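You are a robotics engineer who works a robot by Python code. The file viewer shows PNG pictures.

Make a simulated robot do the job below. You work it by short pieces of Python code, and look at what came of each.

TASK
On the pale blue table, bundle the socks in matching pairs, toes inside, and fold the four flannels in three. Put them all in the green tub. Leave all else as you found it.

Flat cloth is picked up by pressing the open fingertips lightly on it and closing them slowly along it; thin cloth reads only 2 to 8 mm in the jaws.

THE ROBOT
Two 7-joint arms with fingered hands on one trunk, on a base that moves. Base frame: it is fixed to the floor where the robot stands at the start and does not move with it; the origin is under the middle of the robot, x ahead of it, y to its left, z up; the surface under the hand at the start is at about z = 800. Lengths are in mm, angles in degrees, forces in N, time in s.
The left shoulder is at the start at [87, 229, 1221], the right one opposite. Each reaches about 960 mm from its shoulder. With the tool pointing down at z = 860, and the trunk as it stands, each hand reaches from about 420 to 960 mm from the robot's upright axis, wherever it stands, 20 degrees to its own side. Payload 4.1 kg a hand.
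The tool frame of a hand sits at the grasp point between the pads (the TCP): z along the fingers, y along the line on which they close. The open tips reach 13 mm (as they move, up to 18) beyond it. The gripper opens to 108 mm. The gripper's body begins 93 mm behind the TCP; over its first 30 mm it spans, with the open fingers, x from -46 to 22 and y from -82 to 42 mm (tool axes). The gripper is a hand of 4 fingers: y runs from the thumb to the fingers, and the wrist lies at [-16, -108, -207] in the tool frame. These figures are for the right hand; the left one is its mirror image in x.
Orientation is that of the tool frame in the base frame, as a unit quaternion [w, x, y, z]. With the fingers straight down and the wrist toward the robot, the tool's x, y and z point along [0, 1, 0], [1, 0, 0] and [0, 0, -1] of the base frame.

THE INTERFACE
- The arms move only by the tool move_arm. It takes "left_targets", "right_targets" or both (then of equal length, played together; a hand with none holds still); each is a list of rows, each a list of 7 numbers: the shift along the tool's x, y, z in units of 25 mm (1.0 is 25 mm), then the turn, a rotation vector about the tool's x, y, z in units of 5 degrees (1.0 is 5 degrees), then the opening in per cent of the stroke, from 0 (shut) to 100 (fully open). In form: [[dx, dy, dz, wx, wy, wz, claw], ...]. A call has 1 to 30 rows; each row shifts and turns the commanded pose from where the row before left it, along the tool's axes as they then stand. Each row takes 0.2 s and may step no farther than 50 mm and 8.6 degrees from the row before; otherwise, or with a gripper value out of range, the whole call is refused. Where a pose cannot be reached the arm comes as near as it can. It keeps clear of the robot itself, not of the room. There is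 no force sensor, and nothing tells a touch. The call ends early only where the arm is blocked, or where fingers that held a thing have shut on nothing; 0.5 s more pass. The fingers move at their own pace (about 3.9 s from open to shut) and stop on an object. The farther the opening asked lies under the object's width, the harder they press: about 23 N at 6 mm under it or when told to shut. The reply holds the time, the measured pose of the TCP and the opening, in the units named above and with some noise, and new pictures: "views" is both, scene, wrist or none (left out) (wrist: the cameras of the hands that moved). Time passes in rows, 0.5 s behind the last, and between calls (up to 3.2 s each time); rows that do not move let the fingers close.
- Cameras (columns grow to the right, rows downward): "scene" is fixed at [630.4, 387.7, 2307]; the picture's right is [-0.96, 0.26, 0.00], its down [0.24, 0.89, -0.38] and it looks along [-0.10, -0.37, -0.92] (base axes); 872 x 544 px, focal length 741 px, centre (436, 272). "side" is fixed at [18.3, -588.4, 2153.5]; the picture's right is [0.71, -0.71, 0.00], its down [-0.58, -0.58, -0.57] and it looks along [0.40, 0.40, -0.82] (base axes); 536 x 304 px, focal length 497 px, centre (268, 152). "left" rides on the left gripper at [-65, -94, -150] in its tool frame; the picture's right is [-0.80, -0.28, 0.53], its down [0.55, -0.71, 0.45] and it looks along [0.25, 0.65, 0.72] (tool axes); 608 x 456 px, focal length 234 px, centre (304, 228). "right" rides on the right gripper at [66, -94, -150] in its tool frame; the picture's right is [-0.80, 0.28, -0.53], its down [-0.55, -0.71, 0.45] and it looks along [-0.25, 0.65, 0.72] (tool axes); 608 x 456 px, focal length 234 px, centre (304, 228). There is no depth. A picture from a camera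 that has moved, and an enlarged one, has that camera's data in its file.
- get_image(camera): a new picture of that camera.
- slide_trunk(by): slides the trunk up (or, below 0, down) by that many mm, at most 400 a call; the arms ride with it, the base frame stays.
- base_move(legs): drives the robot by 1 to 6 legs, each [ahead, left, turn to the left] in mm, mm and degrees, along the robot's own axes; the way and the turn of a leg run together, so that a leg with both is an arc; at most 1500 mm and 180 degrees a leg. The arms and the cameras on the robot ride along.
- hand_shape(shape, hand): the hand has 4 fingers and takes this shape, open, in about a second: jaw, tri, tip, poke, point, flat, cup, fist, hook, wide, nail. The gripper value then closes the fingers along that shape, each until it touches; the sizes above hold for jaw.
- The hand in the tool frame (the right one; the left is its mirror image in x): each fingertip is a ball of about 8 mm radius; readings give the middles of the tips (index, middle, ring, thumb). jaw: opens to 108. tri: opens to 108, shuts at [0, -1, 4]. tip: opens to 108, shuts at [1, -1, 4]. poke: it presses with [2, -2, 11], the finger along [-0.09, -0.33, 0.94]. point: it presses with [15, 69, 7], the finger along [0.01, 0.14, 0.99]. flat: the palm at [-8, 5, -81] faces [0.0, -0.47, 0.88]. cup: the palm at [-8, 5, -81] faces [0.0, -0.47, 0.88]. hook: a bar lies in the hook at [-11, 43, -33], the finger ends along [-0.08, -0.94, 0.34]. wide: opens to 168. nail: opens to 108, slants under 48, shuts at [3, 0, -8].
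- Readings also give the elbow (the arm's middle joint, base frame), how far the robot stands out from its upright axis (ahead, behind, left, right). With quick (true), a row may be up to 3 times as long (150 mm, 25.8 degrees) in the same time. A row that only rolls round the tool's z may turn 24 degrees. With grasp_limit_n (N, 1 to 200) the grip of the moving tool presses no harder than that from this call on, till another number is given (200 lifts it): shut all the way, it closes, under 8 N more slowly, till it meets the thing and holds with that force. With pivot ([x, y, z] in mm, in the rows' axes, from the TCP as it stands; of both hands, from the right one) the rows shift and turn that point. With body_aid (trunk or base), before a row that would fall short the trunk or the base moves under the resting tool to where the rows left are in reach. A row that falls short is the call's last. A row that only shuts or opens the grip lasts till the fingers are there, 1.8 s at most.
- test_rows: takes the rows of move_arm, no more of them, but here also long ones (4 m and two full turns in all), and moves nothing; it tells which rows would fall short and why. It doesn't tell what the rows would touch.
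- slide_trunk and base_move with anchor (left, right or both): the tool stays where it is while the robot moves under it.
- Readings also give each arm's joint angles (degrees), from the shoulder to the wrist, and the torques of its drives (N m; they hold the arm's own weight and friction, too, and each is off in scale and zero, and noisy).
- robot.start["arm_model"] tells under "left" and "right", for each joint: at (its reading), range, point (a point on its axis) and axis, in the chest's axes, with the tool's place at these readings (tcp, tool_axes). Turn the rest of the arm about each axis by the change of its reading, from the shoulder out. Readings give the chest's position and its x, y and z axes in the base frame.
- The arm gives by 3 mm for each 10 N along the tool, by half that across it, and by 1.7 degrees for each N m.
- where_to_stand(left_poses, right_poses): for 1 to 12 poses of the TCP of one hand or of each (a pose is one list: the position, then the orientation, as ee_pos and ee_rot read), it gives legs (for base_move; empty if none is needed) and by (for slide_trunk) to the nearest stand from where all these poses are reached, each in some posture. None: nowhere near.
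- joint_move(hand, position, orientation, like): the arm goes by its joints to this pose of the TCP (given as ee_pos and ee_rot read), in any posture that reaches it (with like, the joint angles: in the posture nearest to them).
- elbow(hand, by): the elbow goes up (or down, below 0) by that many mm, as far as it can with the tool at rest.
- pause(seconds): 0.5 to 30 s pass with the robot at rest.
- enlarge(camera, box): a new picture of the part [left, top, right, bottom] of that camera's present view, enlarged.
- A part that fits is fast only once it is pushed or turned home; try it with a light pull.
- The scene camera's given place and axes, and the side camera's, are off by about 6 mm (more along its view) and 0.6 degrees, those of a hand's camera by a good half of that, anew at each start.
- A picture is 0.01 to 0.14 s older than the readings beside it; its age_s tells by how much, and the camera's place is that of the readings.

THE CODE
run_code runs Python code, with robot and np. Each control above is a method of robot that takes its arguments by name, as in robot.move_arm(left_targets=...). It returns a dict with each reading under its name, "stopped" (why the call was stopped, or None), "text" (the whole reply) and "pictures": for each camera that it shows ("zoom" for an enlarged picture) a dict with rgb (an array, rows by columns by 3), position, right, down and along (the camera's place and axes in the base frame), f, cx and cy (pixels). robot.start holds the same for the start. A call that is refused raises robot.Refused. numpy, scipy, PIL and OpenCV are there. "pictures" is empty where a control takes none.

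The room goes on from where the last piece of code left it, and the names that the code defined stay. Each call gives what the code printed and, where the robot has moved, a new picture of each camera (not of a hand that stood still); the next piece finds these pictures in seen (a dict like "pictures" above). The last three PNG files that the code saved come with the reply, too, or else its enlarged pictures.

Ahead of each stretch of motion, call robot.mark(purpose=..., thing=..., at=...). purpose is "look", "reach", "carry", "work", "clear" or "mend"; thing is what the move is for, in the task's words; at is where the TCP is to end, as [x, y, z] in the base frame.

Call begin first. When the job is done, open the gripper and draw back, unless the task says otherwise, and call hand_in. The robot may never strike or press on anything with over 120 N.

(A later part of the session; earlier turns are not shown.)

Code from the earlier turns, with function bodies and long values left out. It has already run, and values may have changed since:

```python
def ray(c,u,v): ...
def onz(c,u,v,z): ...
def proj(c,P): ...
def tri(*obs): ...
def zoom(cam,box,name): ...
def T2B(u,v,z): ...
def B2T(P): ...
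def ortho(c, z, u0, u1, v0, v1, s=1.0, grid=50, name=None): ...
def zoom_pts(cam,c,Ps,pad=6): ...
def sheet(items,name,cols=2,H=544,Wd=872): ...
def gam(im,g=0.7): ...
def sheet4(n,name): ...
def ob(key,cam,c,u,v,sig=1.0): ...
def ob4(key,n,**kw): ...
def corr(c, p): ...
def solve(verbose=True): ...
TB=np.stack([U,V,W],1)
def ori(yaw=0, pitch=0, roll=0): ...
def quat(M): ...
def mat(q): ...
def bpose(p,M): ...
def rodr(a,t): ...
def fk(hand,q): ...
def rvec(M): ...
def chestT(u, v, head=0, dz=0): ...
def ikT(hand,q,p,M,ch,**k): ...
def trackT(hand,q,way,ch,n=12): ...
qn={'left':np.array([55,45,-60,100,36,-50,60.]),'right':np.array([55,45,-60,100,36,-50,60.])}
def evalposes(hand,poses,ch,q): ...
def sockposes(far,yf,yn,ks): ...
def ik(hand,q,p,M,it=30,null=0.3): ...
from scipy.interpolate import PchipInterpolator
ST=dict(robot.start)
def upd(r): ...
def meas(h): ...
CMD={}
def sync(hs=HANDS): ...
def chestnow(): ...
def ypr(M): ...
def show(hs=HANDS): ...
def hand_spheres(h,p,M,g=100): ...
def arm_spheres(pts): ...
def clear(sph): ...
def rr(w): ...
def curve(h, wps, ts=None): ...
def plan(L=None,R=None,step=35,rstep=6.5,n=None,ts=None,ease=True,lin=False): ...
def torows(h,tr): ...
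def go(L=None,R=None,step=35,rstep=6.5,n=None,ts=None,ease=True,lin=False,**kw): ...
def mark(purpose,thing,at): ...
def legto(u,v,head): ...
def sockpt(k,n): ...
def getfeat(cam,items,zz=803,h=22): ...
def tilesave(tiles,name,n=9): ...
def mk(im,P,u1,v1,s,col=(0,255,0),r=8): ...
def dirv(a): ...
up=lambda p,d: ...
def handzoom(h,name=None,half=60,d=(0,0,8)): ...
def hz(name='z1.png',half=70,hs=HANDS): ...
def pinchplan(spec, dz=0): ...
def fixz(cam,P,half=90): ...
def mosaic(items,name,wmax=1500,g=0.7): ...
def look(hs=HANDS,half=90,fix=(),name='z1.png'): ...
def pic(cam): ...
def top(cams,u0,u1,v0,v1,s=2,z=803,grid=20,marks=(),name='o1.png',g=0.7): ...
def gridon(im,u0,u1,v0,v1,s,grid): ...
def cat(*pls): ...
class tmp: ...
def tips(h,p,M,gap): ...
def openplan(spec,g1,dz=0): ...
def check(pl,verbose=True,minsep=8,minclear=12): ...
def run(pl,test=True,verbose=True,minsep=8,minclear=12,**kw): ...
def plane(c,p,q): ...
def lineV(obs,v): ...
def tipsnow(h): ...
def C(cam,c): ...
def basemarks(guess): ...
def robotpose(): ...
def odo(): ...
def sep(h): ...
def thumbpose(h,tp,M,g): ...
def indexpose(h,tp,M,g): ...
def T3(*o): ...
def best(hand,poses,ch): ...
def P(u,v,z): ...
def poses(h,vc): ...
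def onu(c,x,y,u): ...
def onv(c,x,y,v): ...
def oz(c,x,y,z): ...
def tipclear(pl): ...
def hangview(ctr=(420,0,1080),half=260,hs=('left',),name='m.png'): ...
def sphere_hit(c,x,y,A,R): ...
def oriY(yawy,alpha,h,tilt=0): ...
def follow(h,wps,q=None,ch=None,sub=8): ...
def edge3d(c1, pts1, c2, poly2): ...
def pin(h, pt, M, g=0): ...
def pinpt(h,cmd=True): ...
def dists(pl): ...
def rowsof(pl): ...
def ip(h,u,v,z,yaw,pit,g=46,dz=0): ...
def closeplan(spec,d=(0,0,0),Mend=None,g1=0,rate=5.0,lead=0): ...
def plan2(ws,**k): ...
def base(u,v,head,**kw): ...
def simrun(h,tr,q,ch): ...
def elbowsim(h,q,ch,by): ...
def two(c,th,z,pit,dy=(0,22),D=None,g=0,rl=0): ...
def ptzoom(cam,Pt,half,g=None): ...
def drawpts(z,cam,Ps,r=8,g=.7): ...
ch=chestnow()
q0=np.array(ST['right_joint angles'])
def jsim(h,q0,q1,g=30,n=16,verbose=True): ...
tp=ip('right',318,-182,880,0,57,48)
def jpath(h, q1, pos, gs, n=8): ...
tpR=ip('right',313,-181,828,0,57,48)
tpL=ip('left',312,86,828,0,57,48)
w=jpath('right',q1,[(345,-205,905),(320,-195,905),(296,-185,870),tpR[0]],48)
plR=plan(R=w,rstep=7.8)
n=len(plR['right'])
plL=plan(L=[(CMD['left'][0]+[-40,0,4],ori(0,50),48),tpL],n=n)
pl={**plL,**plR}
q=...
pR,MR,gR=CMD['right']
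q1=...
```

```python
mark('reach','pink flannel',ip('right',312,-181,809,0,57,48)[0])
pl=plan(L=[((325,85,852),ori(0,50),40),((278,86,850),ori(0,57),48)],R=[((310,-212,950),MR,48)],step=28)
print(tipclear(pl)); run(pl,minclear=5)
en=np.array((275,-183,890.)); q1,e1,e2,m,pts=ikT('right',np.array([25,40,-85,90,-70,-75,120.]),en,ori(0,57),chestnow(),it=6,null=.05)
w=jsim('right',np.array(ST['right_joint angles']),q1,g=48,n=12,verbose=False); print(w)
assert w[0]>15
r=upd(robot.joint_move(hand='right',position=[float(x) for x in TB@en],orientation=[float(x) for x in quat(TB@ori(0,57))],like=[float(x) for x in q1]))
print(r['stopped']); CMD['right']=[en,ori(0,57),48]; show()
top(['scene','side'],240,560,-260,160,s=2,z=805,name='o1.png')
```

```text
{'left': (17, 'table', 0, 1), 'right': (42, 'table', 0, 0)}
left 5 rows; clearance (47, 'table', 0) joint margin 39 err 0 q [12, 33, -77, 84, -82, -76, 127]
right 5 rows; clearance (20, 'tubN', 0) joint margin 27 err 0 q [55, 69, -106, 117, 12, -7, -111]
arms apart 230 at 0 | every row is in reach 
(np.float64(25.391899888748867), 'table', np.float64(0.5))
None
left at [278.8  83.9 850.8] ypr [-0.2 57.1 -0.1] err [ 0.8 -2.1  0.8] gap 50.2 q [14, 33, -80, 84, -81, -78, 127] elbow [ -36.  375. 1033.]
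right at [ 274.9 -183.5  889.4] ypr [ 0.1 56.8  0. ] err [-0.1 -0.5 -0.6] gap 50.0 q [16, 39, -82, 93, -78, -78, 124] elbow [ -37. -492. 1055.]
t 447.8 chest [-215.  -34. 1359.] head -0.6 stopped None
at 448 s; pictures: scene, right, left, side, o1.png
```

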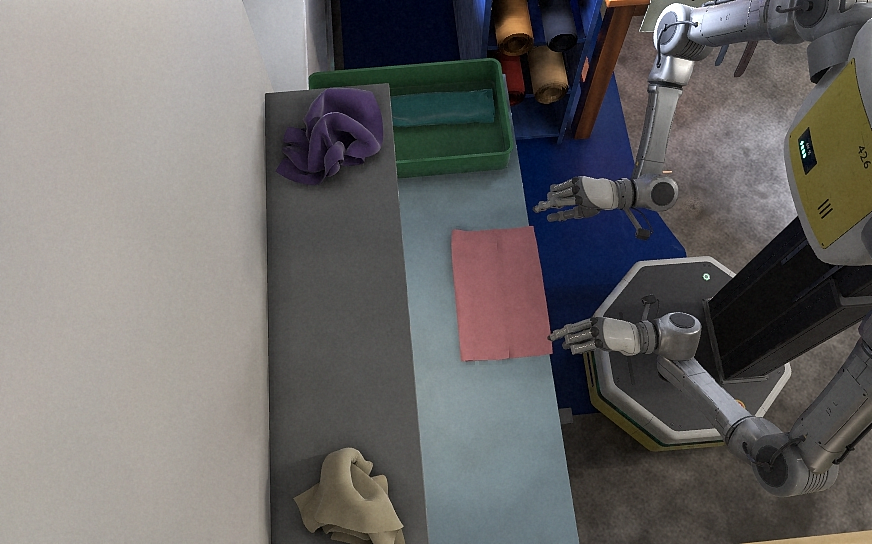

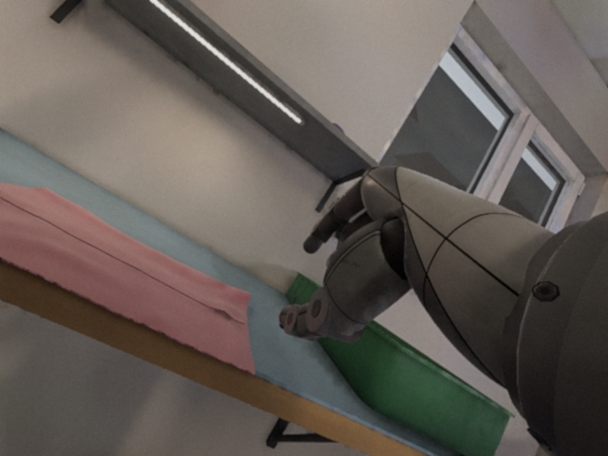

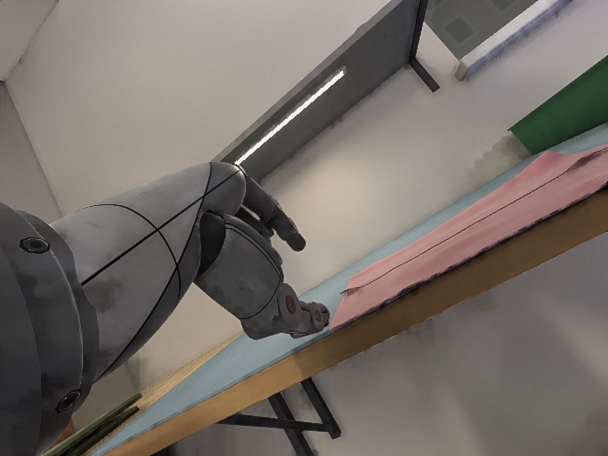

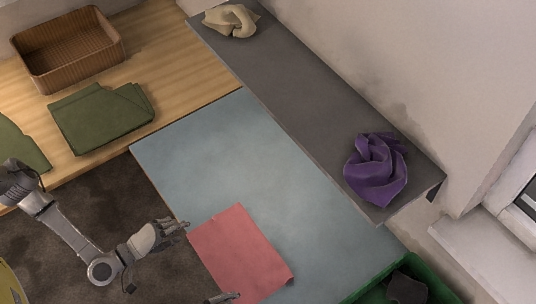

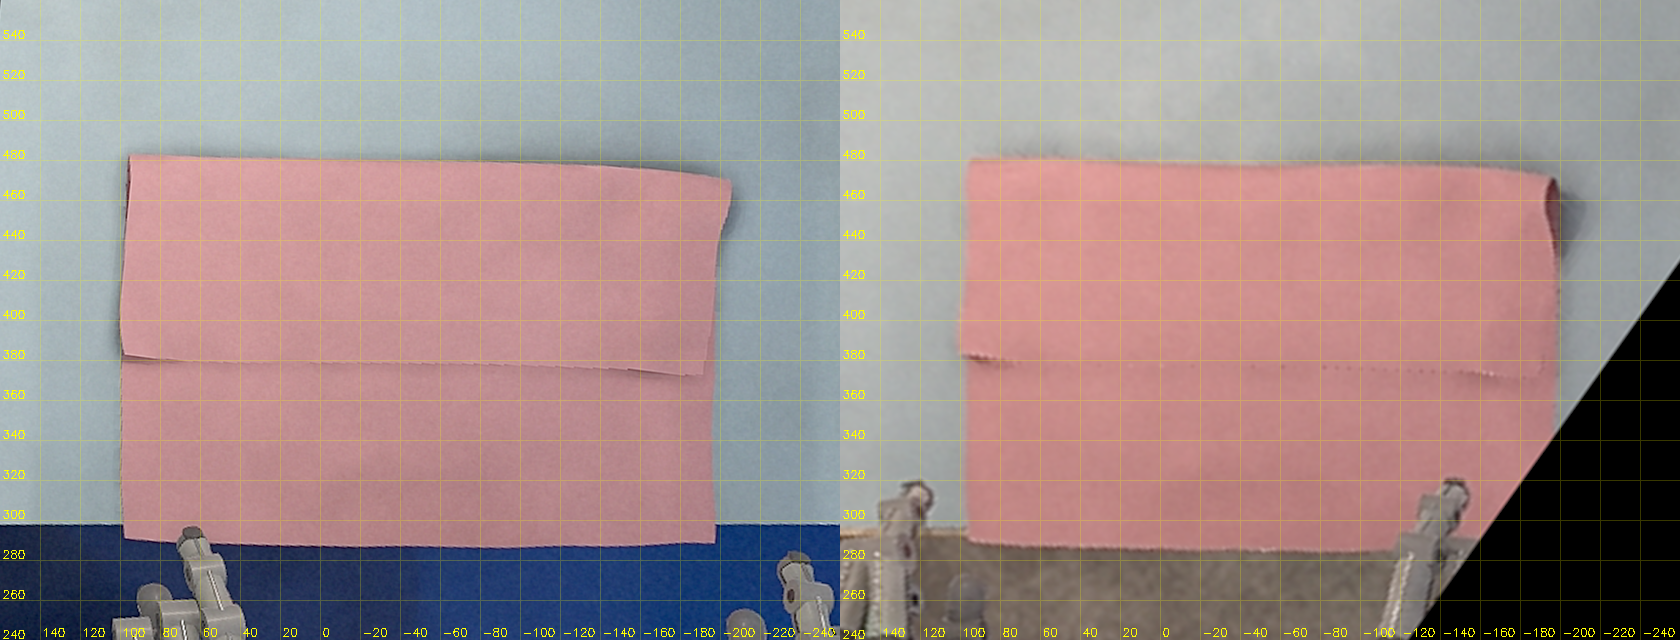

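```python
L=[ip('left',300,84,845,0,57,48),ip('left',311,84,818,0,57,48),ip('left',313,84,806.2,0,57,48)]
R=[ip('right',298,-181,860,0,57,48),ip('right',309,-181,819,0,57,48),ip('right',311,-181,806.2,0,57,48)]
pl=plan(L=L,R=R,step=22)
for h in pl: print([tips(h,p,M,52)[1].round().tolist() for p,M,g in pl[h]])
run(pl); show()
print(tipsnow('left')[[0,3]].round(1),tipsnow('right')[[0,3]].round(1))
look(half=60)
```

```text
[[262.0, 87.0, 816.0], [262.0, 87.0, 807.0], [262.0, 87.0, 795.0], [263.0, 87.0, 783.0], [270.0, 87.0, 770.0], [274.0, 87.0, 758.0], [275.0, 87.0, 750.0]]
[[259.0, -184.0, 851.0], [259.0, -184.0, 835.0], [260.0, -184.0, 814.0], [262.0, -184.0, 794.0], [268.0, -184.0, 774.0], [272.0, -184.0, 758.0], [273.0, -184.0, 750.0]]
left 7 rows; clearance (23, 'table', 6) joint margin 33 err 0 q [13, 26, -78, 65, -86, -75, 139]
right 7 rows; clearance (24, 'table', 6) joint margin 32 err 0 q [14, 28, -80, 66, -85, -75, 140]
arms apart 72 at 6 | every row is in reach 
left at [291.3  83.2 781.1] ypr [-0.2 57.4 -0. ] err [ 0.1 -2.1  1.2] gap 51.9 q [15, 26, -81, 65, -84, -77, 139] elbow [ -30.  334. 1015.]
right at [ 289.4 -183.   780.7] ypr [ 0.2 57.3 -0.1] err [ 0.2 -0.7  0.8] gap 51.9 q [16, 28, -84, 66, -82, -78, 141] elbow [ -30. -432. 1024.]
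t 449.7 chest [-216.  -34. 1359.] head -0.6 stopped None
[[313.5  83.2 807.5]
 [275.8  87.2 751.3]] [[ 312.1 -182.6  808.3]
 [ 273.6 -186.6  750.5]]
at 450 s; pictures: scene, right, left, side, z1.png
```

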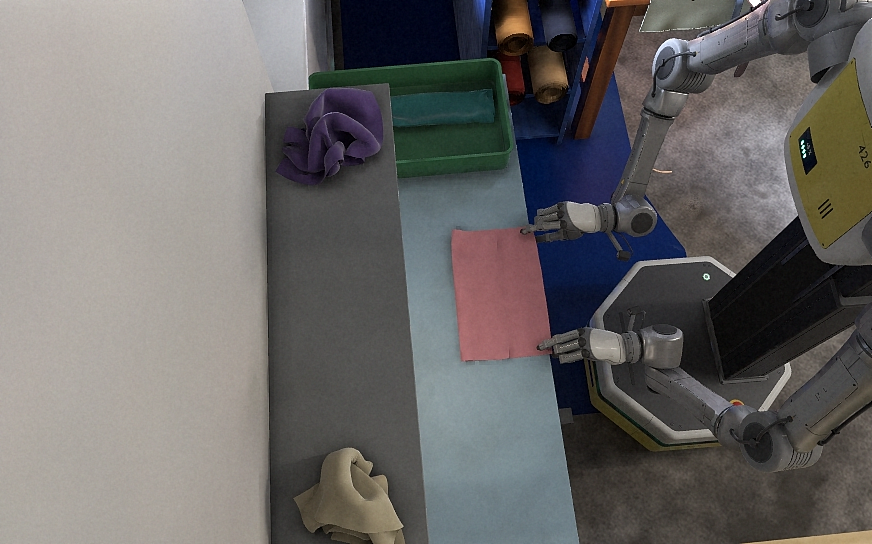

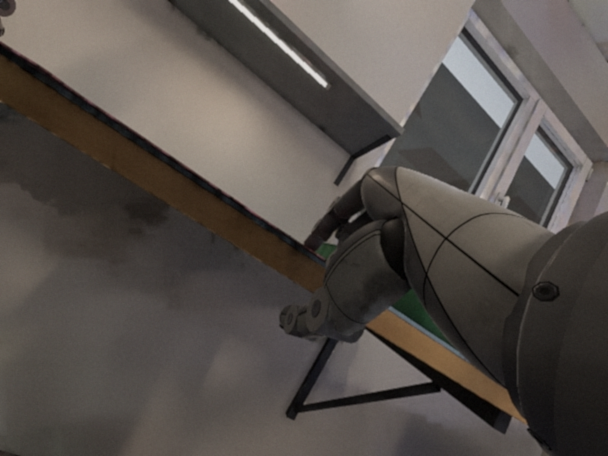

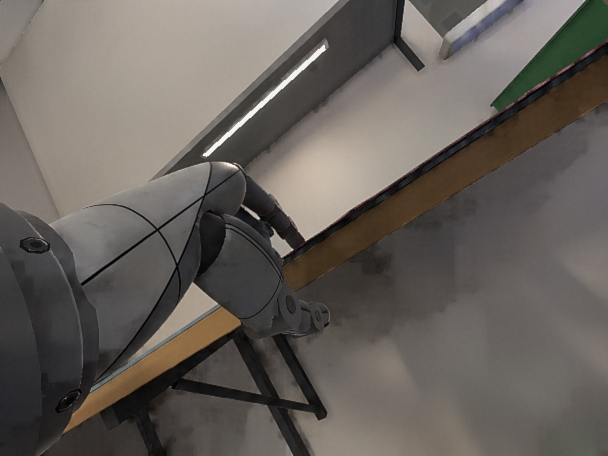

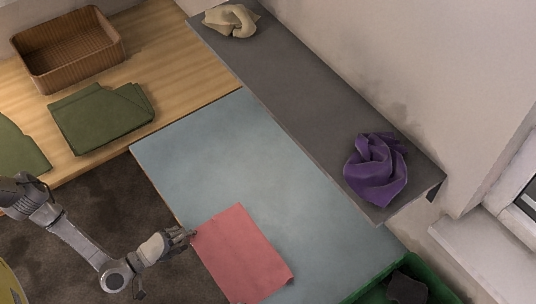

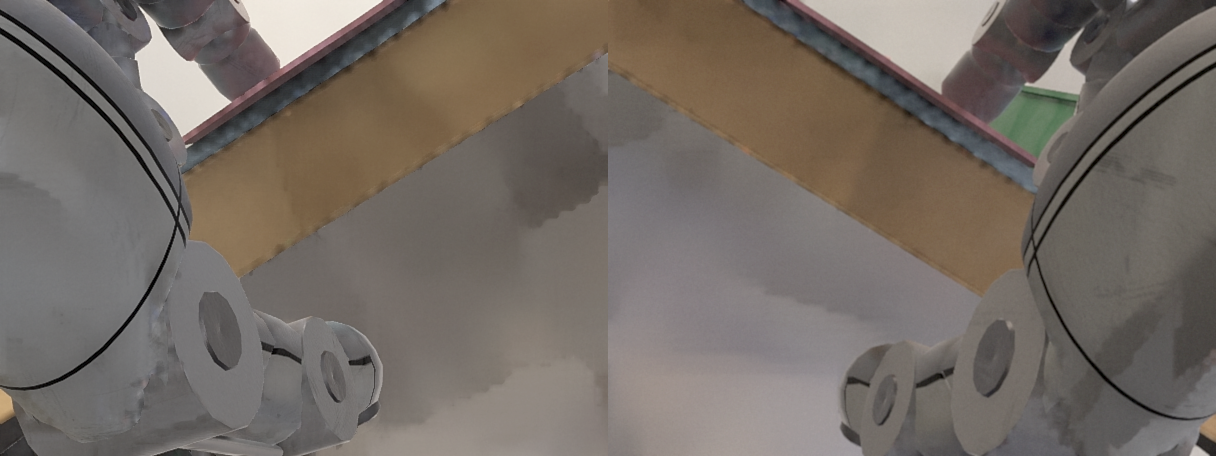

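```python
mark('work','pink flannel',ip('right',299.5,-181,805.4,0,57,48)[0])
pl=plan(L=[ip('left',312,84,805.6,0,57,48),ip('left',300.5,84,805.8,0,57,48)],R=[ip('right',310,-181,805.3,0,57,48),ip('right',299.5,-181,805.5,0,57,48)],n=5,ts=[1,4],ease=False,lin=True)
run(pl,verbose=False); show()
print(tipsnow('left')[[0,3]].round(1),tipsnow('right')[[0,3]].round(1))
top(['scene','side'],240,520,-260,160,s=2,z=803,name='o1.png')
look(half=60)
```

```text
left at [279.3  83.  781. ] ypr [-0.2 57.4 -0. ] err [ 0.6 -2.3  1.5] gap 54.2 q [14, 26, -81, 66, -84, -78, 138] elbow [ -38.  336. 1014.]
right at [ 278.3 -182.8  779.8] ypr [ 0.2 57.3 -0.1] err [ 0.6 -0.5  0.6] gap 55.3 q [15, 29, -84, 66, -83, -79, 141] elbow [ -36. -434. 1022.]
t 451.1 chest [-216.  -34. 1359.] head -0.6 stopped None
[[301.4  83.  807.4]
 [263.7  87.  751.2]] [[ 301.1 -183.5  807.2]
 [ 262.5 -186.4  749.6]]
at 451 s; pictures: scene, right, left, side, o1.png, z1.png
```

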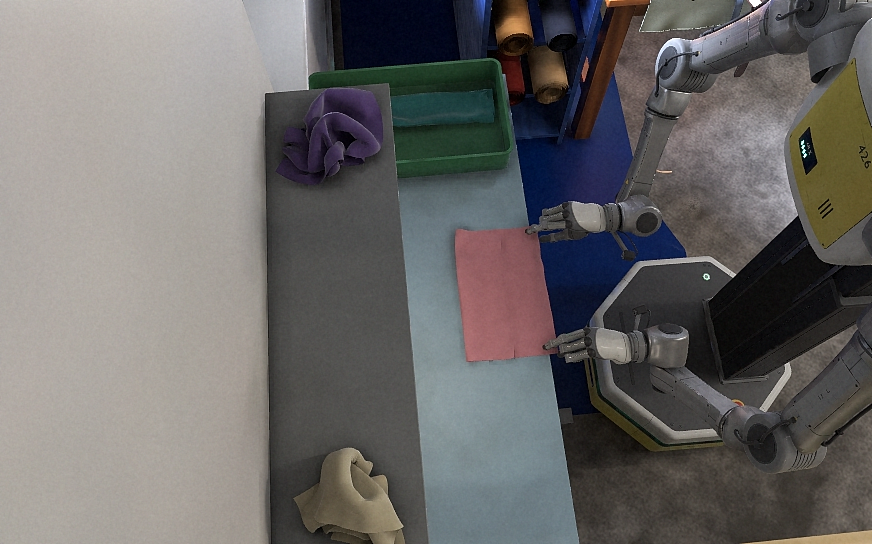

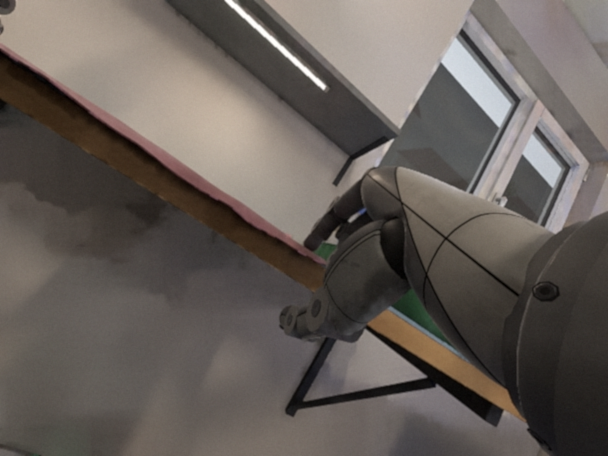

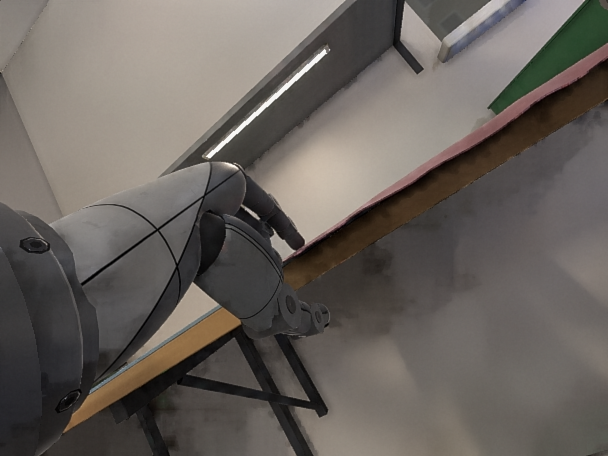

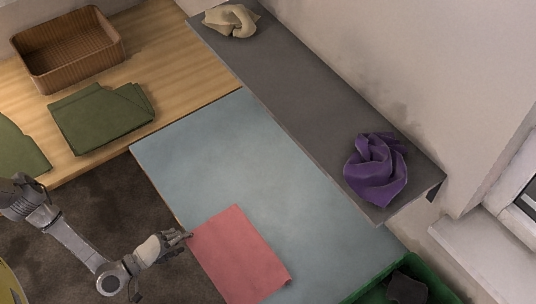

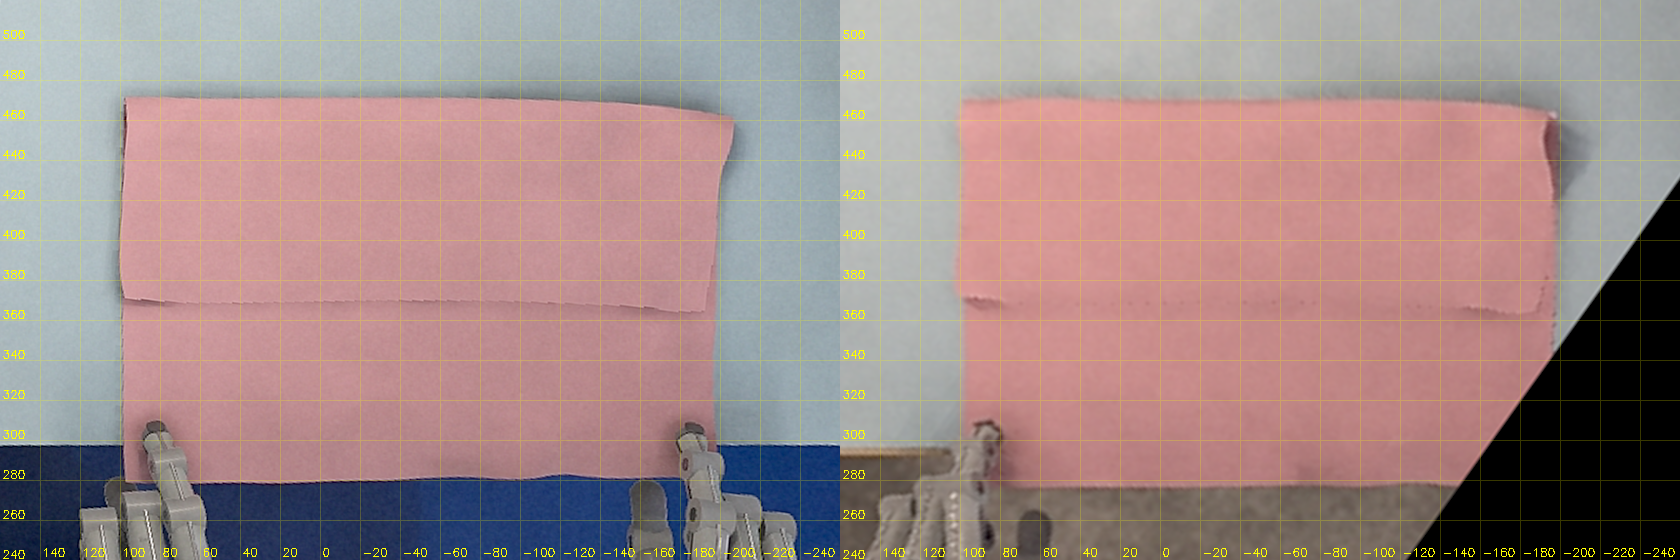

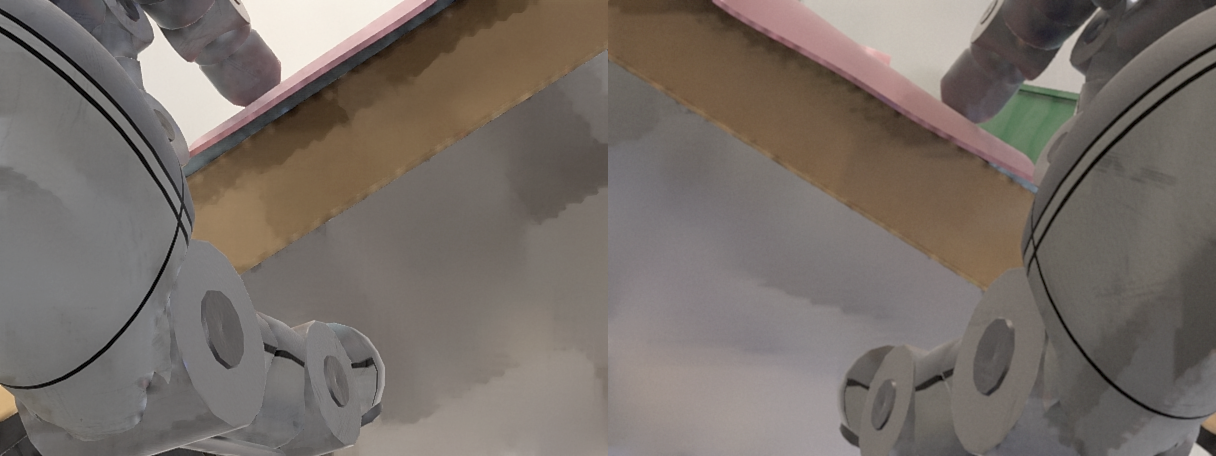

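```python
pl=closeplan({'left':'index','right':'index'},d=(-1.5,0,2.0),lead=1)
mark('reach','pink flannel',pl['right'][-1][0])
run(pl,verbose=False,grasp_limit_n=10); show()
print(tipsnow('left')[[0,3]].round(1),tipsnow('right')[[0,3]].round(1),sep('left'),sep('right'))
top(['scene','side'],240,520,-260,160,s=2,z=803,name='o1.png')
look(half=45)
```

```text
left at [291.6  83.5 803.3] ypr [-0.2 57.1 -0.1] err [ 0.9 -1.8  0.9] gap 0.0 q [15, 28, -81, 71, -82, -77, 135] elbow [ -29.  348. 1022.]
right at [ 290.4 -182.7  803.2] ypr [ 0.2 57.1 -0.1] err [ 0.7 -0.4  1.1] gap 0.0 q [16, 31, -83, 72, -82, -77, 138] elbow [ -30. -445. 1030.]
t 453.8 chest [-216.  -34. 1359.] head -0.6 stopped None
[[300.9  82.2 808. ]
 [290.1  83.2 792.8]] [[ 299.6 -181.7  808.2]
 [ 288.6 -181.9  793. ]] 18.6 18.7
at 454 s; pictures: scene, right, left, side, o1.png, z1.png
```

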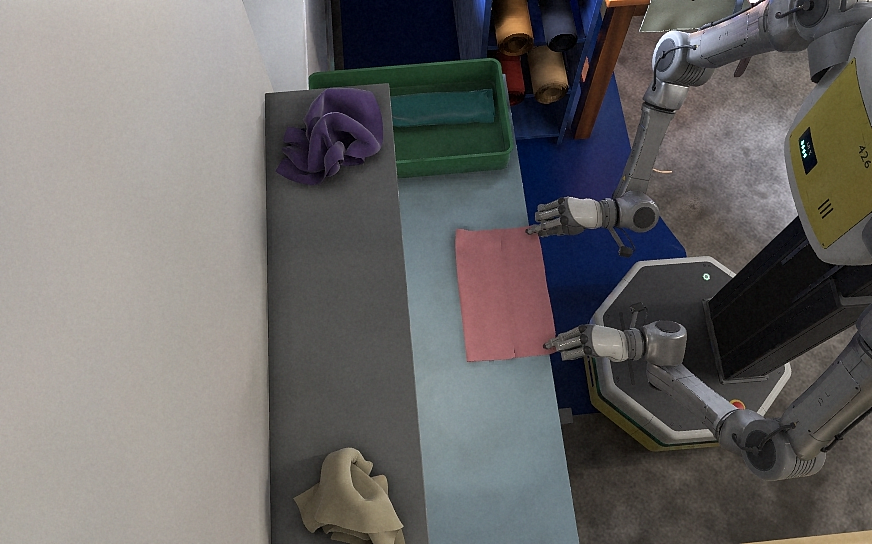

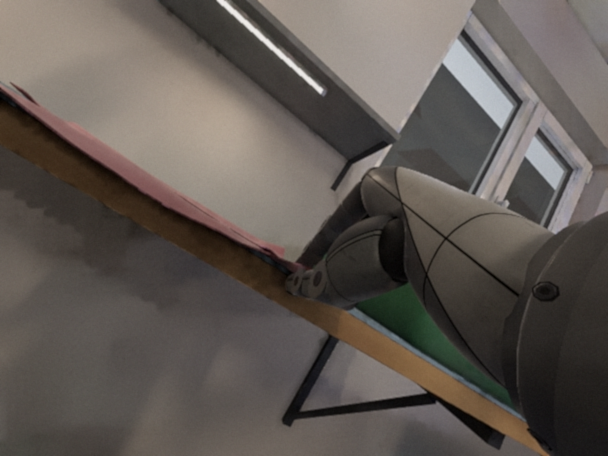

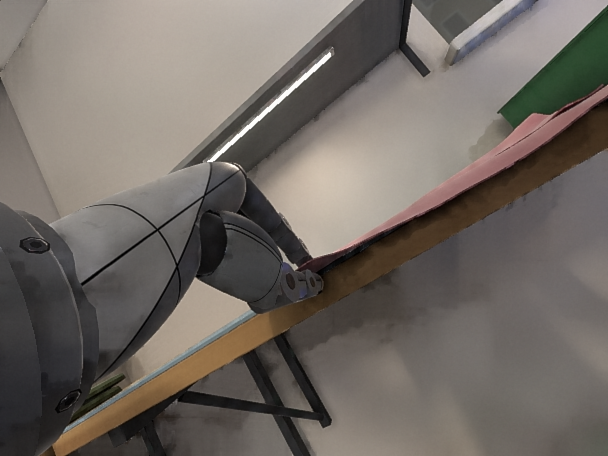

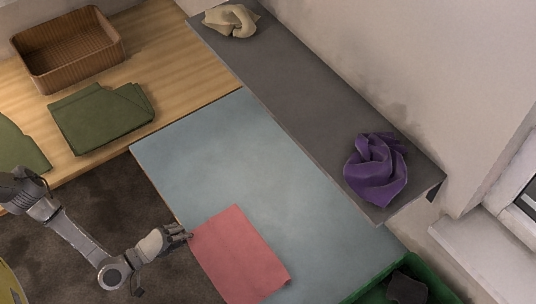

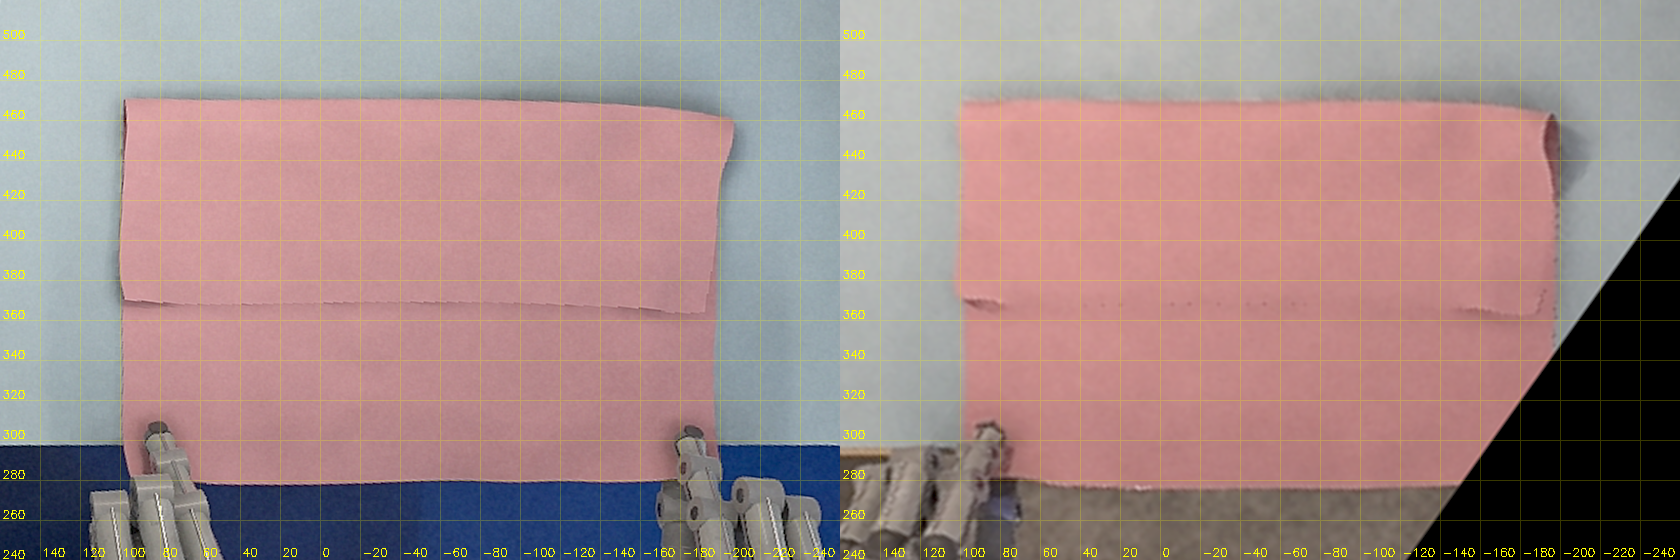

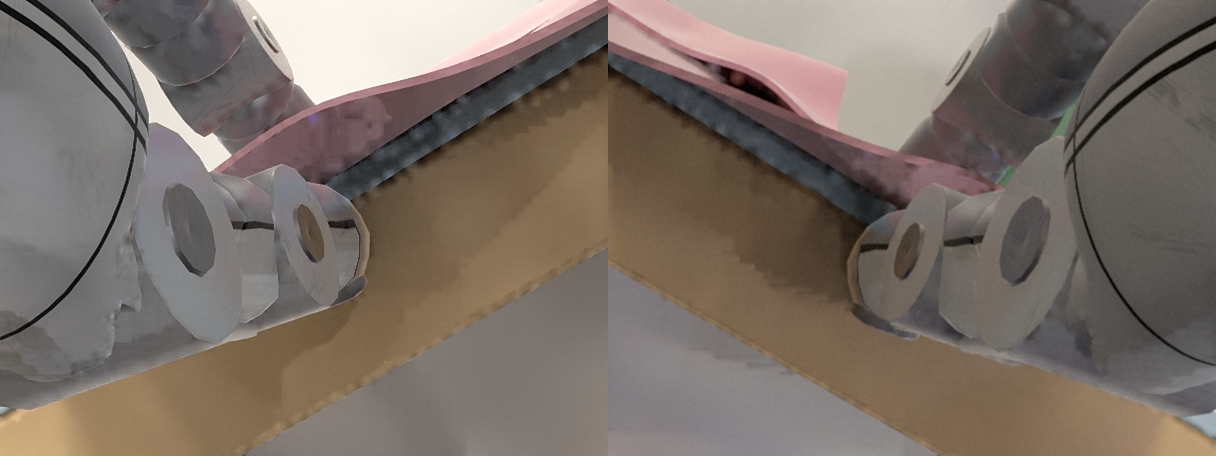

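```python
vl,vr=pinpt('left')[1],pinpt('right')[1]; print(pinpt('left'),pinpt('right'))
def fw(ws,yl=0,yr=0): return dict(L=[pin('left',(u,vl,z),ori(yl,p)) for u,z,p in ws],R=[pin('right',(u,vr,z),ori(yr,p)) for u,z,p in ws])
pl=plan(**fw([(286,803,57),(250,816,57),(213,828,57)]),step=14)
print(dists(pl)); mark('work','pink flannel',pl['right'][-1][0])
run(pl); show(); print(sep('left'),sep('right'))
top(['scene','side'],180,460,-260,160,s=2,z=804,name='o1.png')
look(half=70)
```

```text
[293.6789134   84.1962963  800.52428441] [ 292.6789134  -181.1962963   800.22428441]
[265, 265, 265, 265, 265, 265, 265, 265]
left 8 rows; clearance (40, 'table', 0) joint margin 35 err 0 q [6, 33, -79, 84, -88, -80, 129]
right 8 rows; clearance (40, 'table', 0) joint margin 35 err 0 q [7, 34, -80, 84, -88, -80, 130]
arms apart 72 at 4 | every row is in reach 
left at [211.3  83.  830.3] ypr [-0.2 57.1 -0.1] err [ 1.3 -2.3  0.4] gap 0.0 q [8, 32, -83, 84, -86, -82, 128] elbow [ -76.  375. 1023.]
right at [ 210.4 -182.9  829.9] ypr [ 0.  57.  -0.1] err [ 0.3 -0.6 -0. ] gap 0.0 q [10, 35, -85, 84, -84, -83, 131] elbow [ -74. -475. 1034.]
t 456.2 chest [-216.  -34. 1358.] head -0.6 stopped None
16.3 14.7
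at 457 s; pictures: scene, right, left, side, o1.png, z1.png
```

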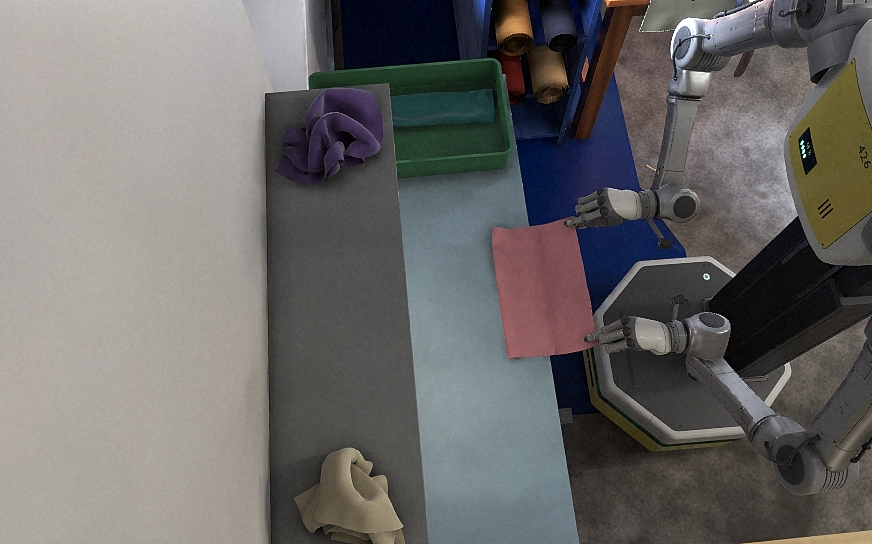

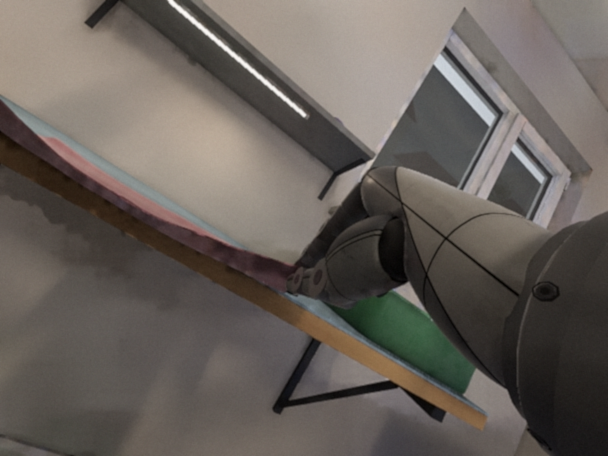

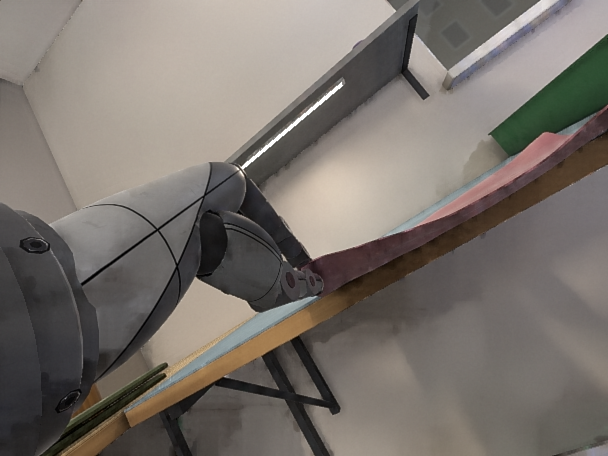

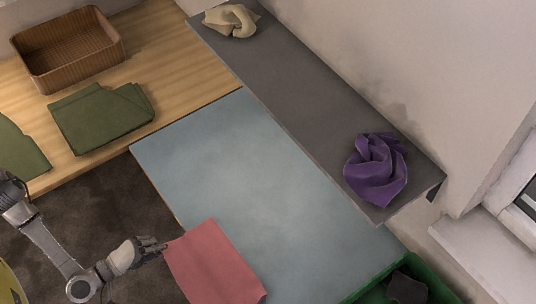

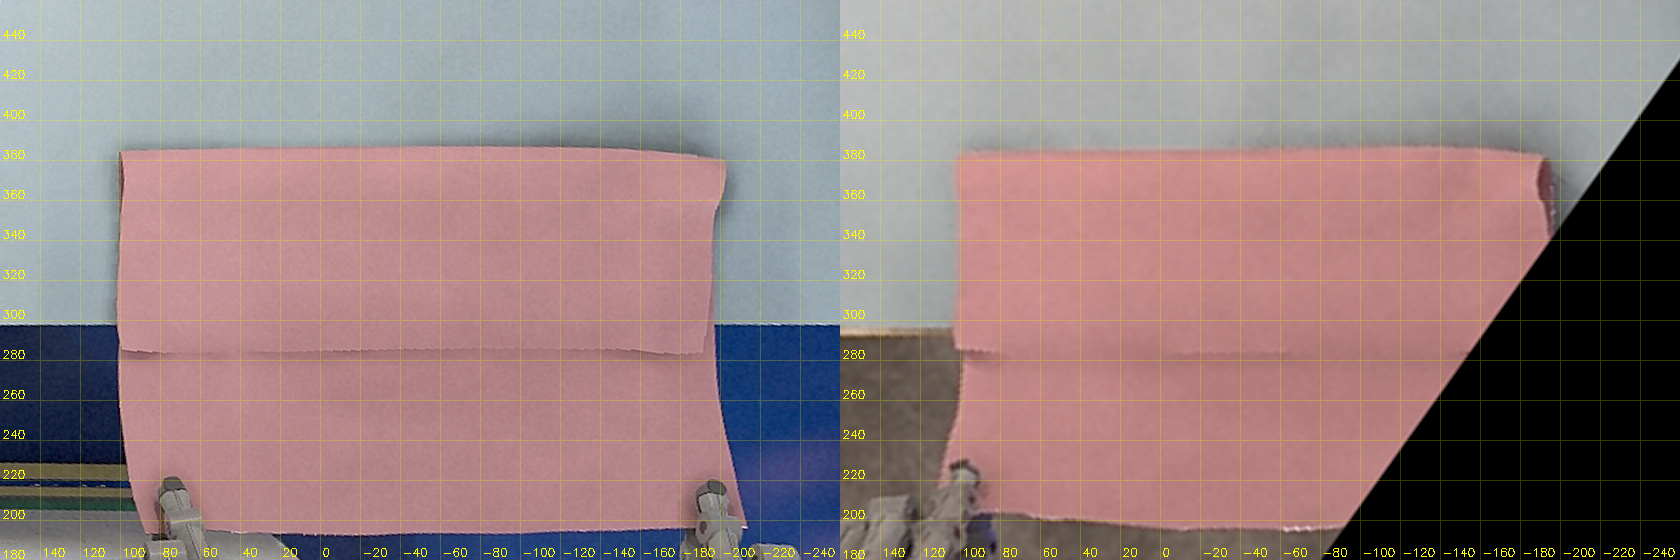

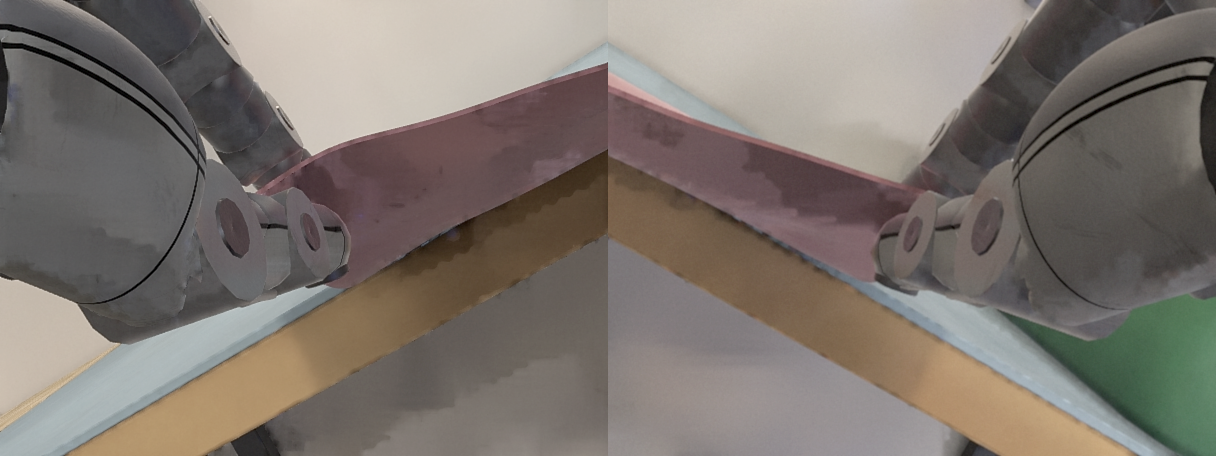

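```python
pl=plan(**fw([(209,831,57),(220,850,50),(248,865,36),(285,866,19),(316,852,5),(334,821,-3)]),step=16)
print(dists(pl),tipclear(pl)); mark('work','pink flannel',pl['right'][-1][0])
run(pl); show(); print(sep('left'),sep('right'))
top(['scene','side'],220,460,-260,160,s=2,z=808,name='o1.png')
look(half=90)
```

```text
[265, 265, 265, 265, 265, 265, 265, 265, 265, 265, 265, 265, 265] {'left': (13, 'table', 12, 0), 'right': (13, 'table', 12, 0)}
left 13 rows; clearance (48, 'table', 12) joint margin 32 err 0 q [26, 34, -65, 103, 5, -71, 75]
right 13 rows; clearance (48, 'table', 12) joint margin 31 err 0 q [28, 37, -68, 103, 6, -69, 77]
arms apart 72 at 0 | every row is in reach 
left at [335.1  83.6 825.2] ypr [-0.  -2.8  0. ] err [ 0.9 -1.7  0.7] gap 0.0 q [29, 36, -70, 104, 5, -71, 80] elbow [  63.  381. 1084.]
right at [ 334.2 -183.2  824. ] ypr [ 0.3 -2.8  0. ] err [ 0.  -0.9 -0.5] gap 0.0 q [32, 40, -74, 104, 7, -67, 83] elbow [  64. -486. 1104.]
t 459.6 chest [-214.  -34. 1359.] head -0.6 stopped None
16.3 14.7
at 460 s; pictures: scene, right, left, side, o1.png, z1.png
```

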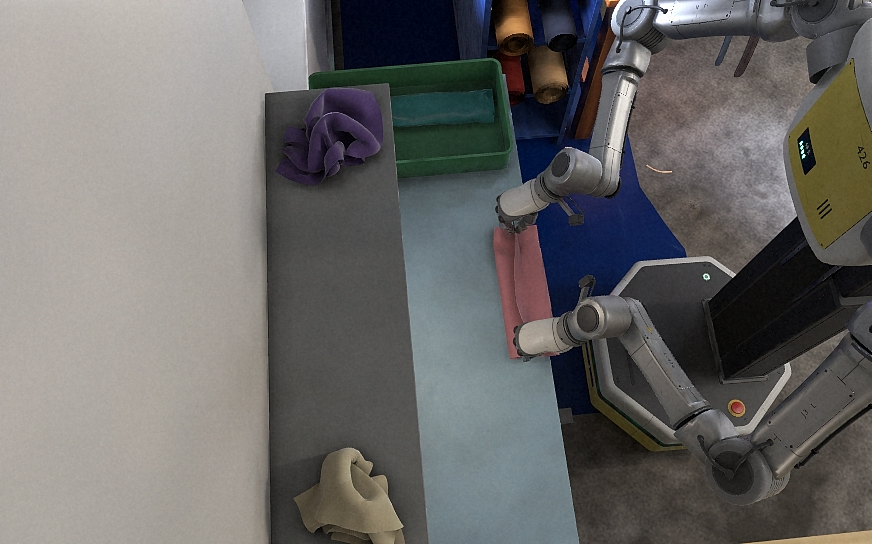

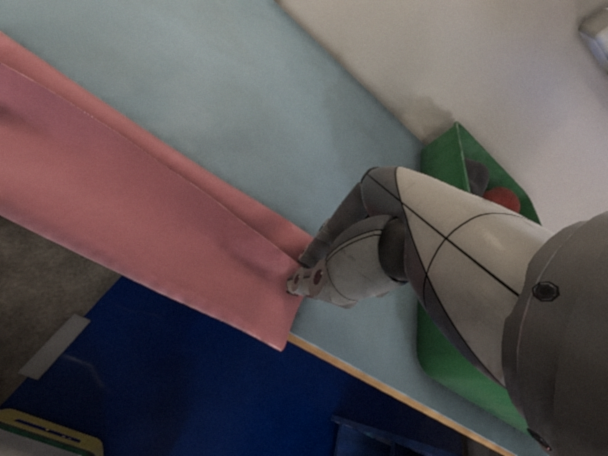

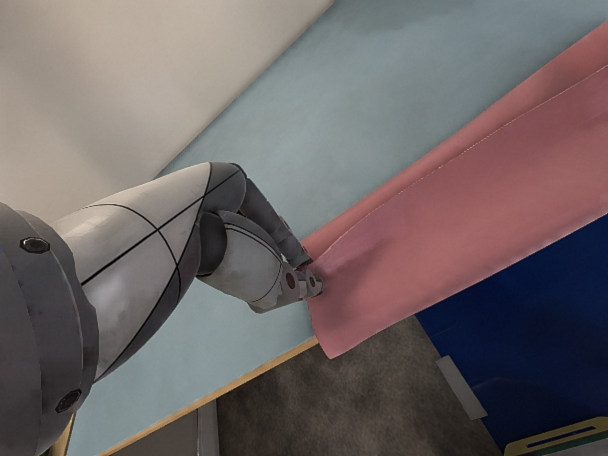

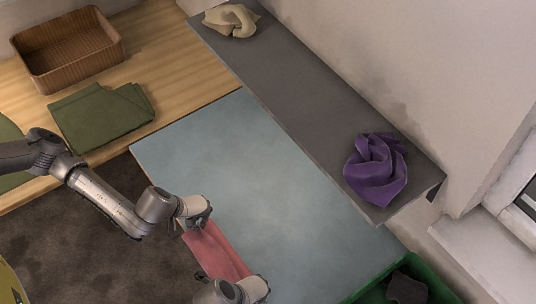

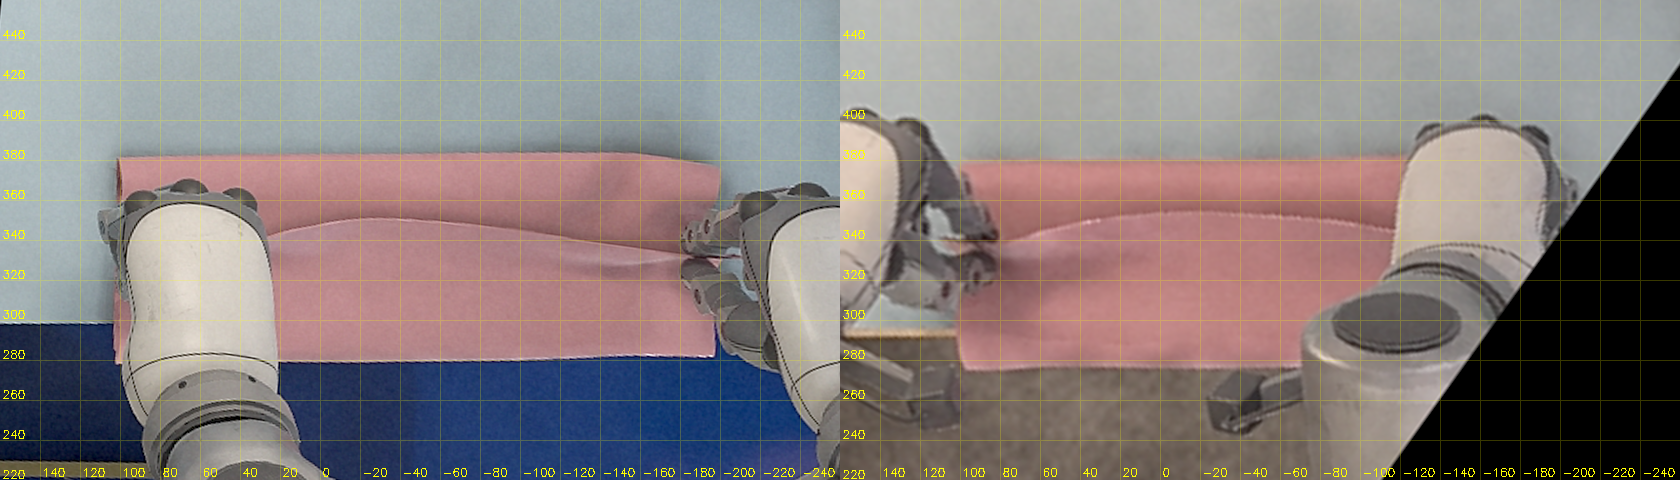

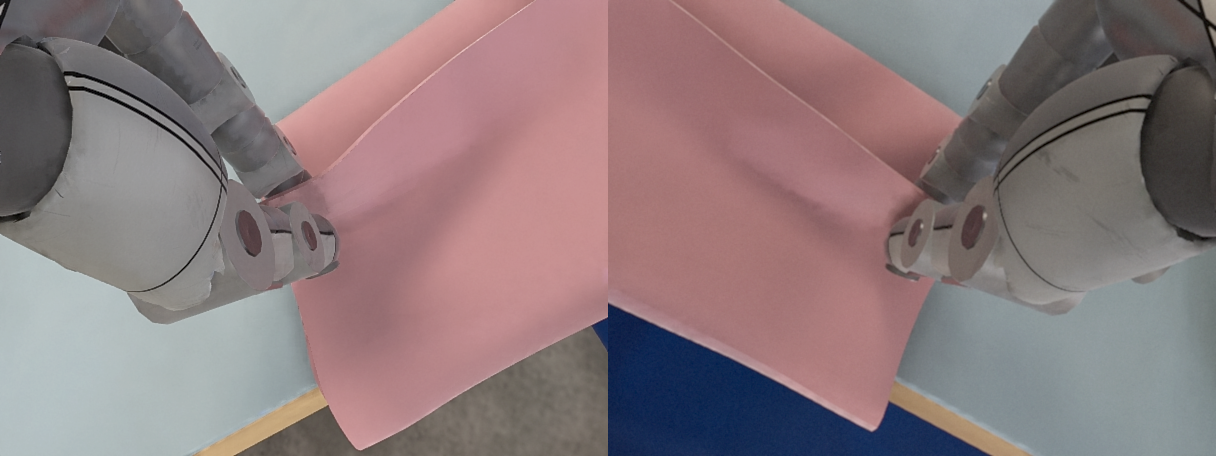

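```python
with tmp() as t:
    t.add(closeplan({'left':'thumb','right':'thumb'},d=(6,0,2),g1=24,rate=6))
    pL,ML,gL=CMD['left']; pR,MR,gR=CMD['right']
    t.add(plan(L=[(pL+[7,0,9],ML,30),(pL+[2,-2,36],ori(4,6),40)],R=[(pR+[7,0,9],MR,30),(pR+[2,6,36],ori(3,6),40)],step=16))
pl=t.pl
print(tipclear(pl)); mark('clear','pink flannel',pl['right'][-1][0])
run(pl); show()
top(['scene','side'],220,460,-260,160,s=2,z=808,name='o1.png')
look(half=120)
```

```text
{'left': (13, 'table', 0, 0), 'right': (13, 'table', 0, 0)}
left 8 rows; clearance (48, 'table', 0) joint margin 38 err 0 q [28, 35, -68, 106, -4, -74, 84]
right 8 rows; clearance (48, 'table', 0) joint margin 37 err 0 q [31, 40, -72, 107, -2, -67, 83]
arms apart 60 at 7 | every row is in reach 
left at [355.2  80.3 862.7] ypr [3.9 6.1 0. ] err [ 1.1 -1.9  0.8] gap 41.1 q [28, 35, -68, 106, -5, -75, 84] elbow [  60.  376. 1078.]
right at [ 355.2 -175.9  861.6] ypr [ 2.8  6.1 -0.2] err [ 1.1 -0.7 -0.3] gap 42.7 q [32, 41, -73, 107, -2, -66, 84] elbow [  63. -492. 1108.]
t 461.9 chest [-214.  -34. 1359.] head -0.6 stopped None
at 462 s; pictures: scene, right, left, side, o1.png, z1.png
```

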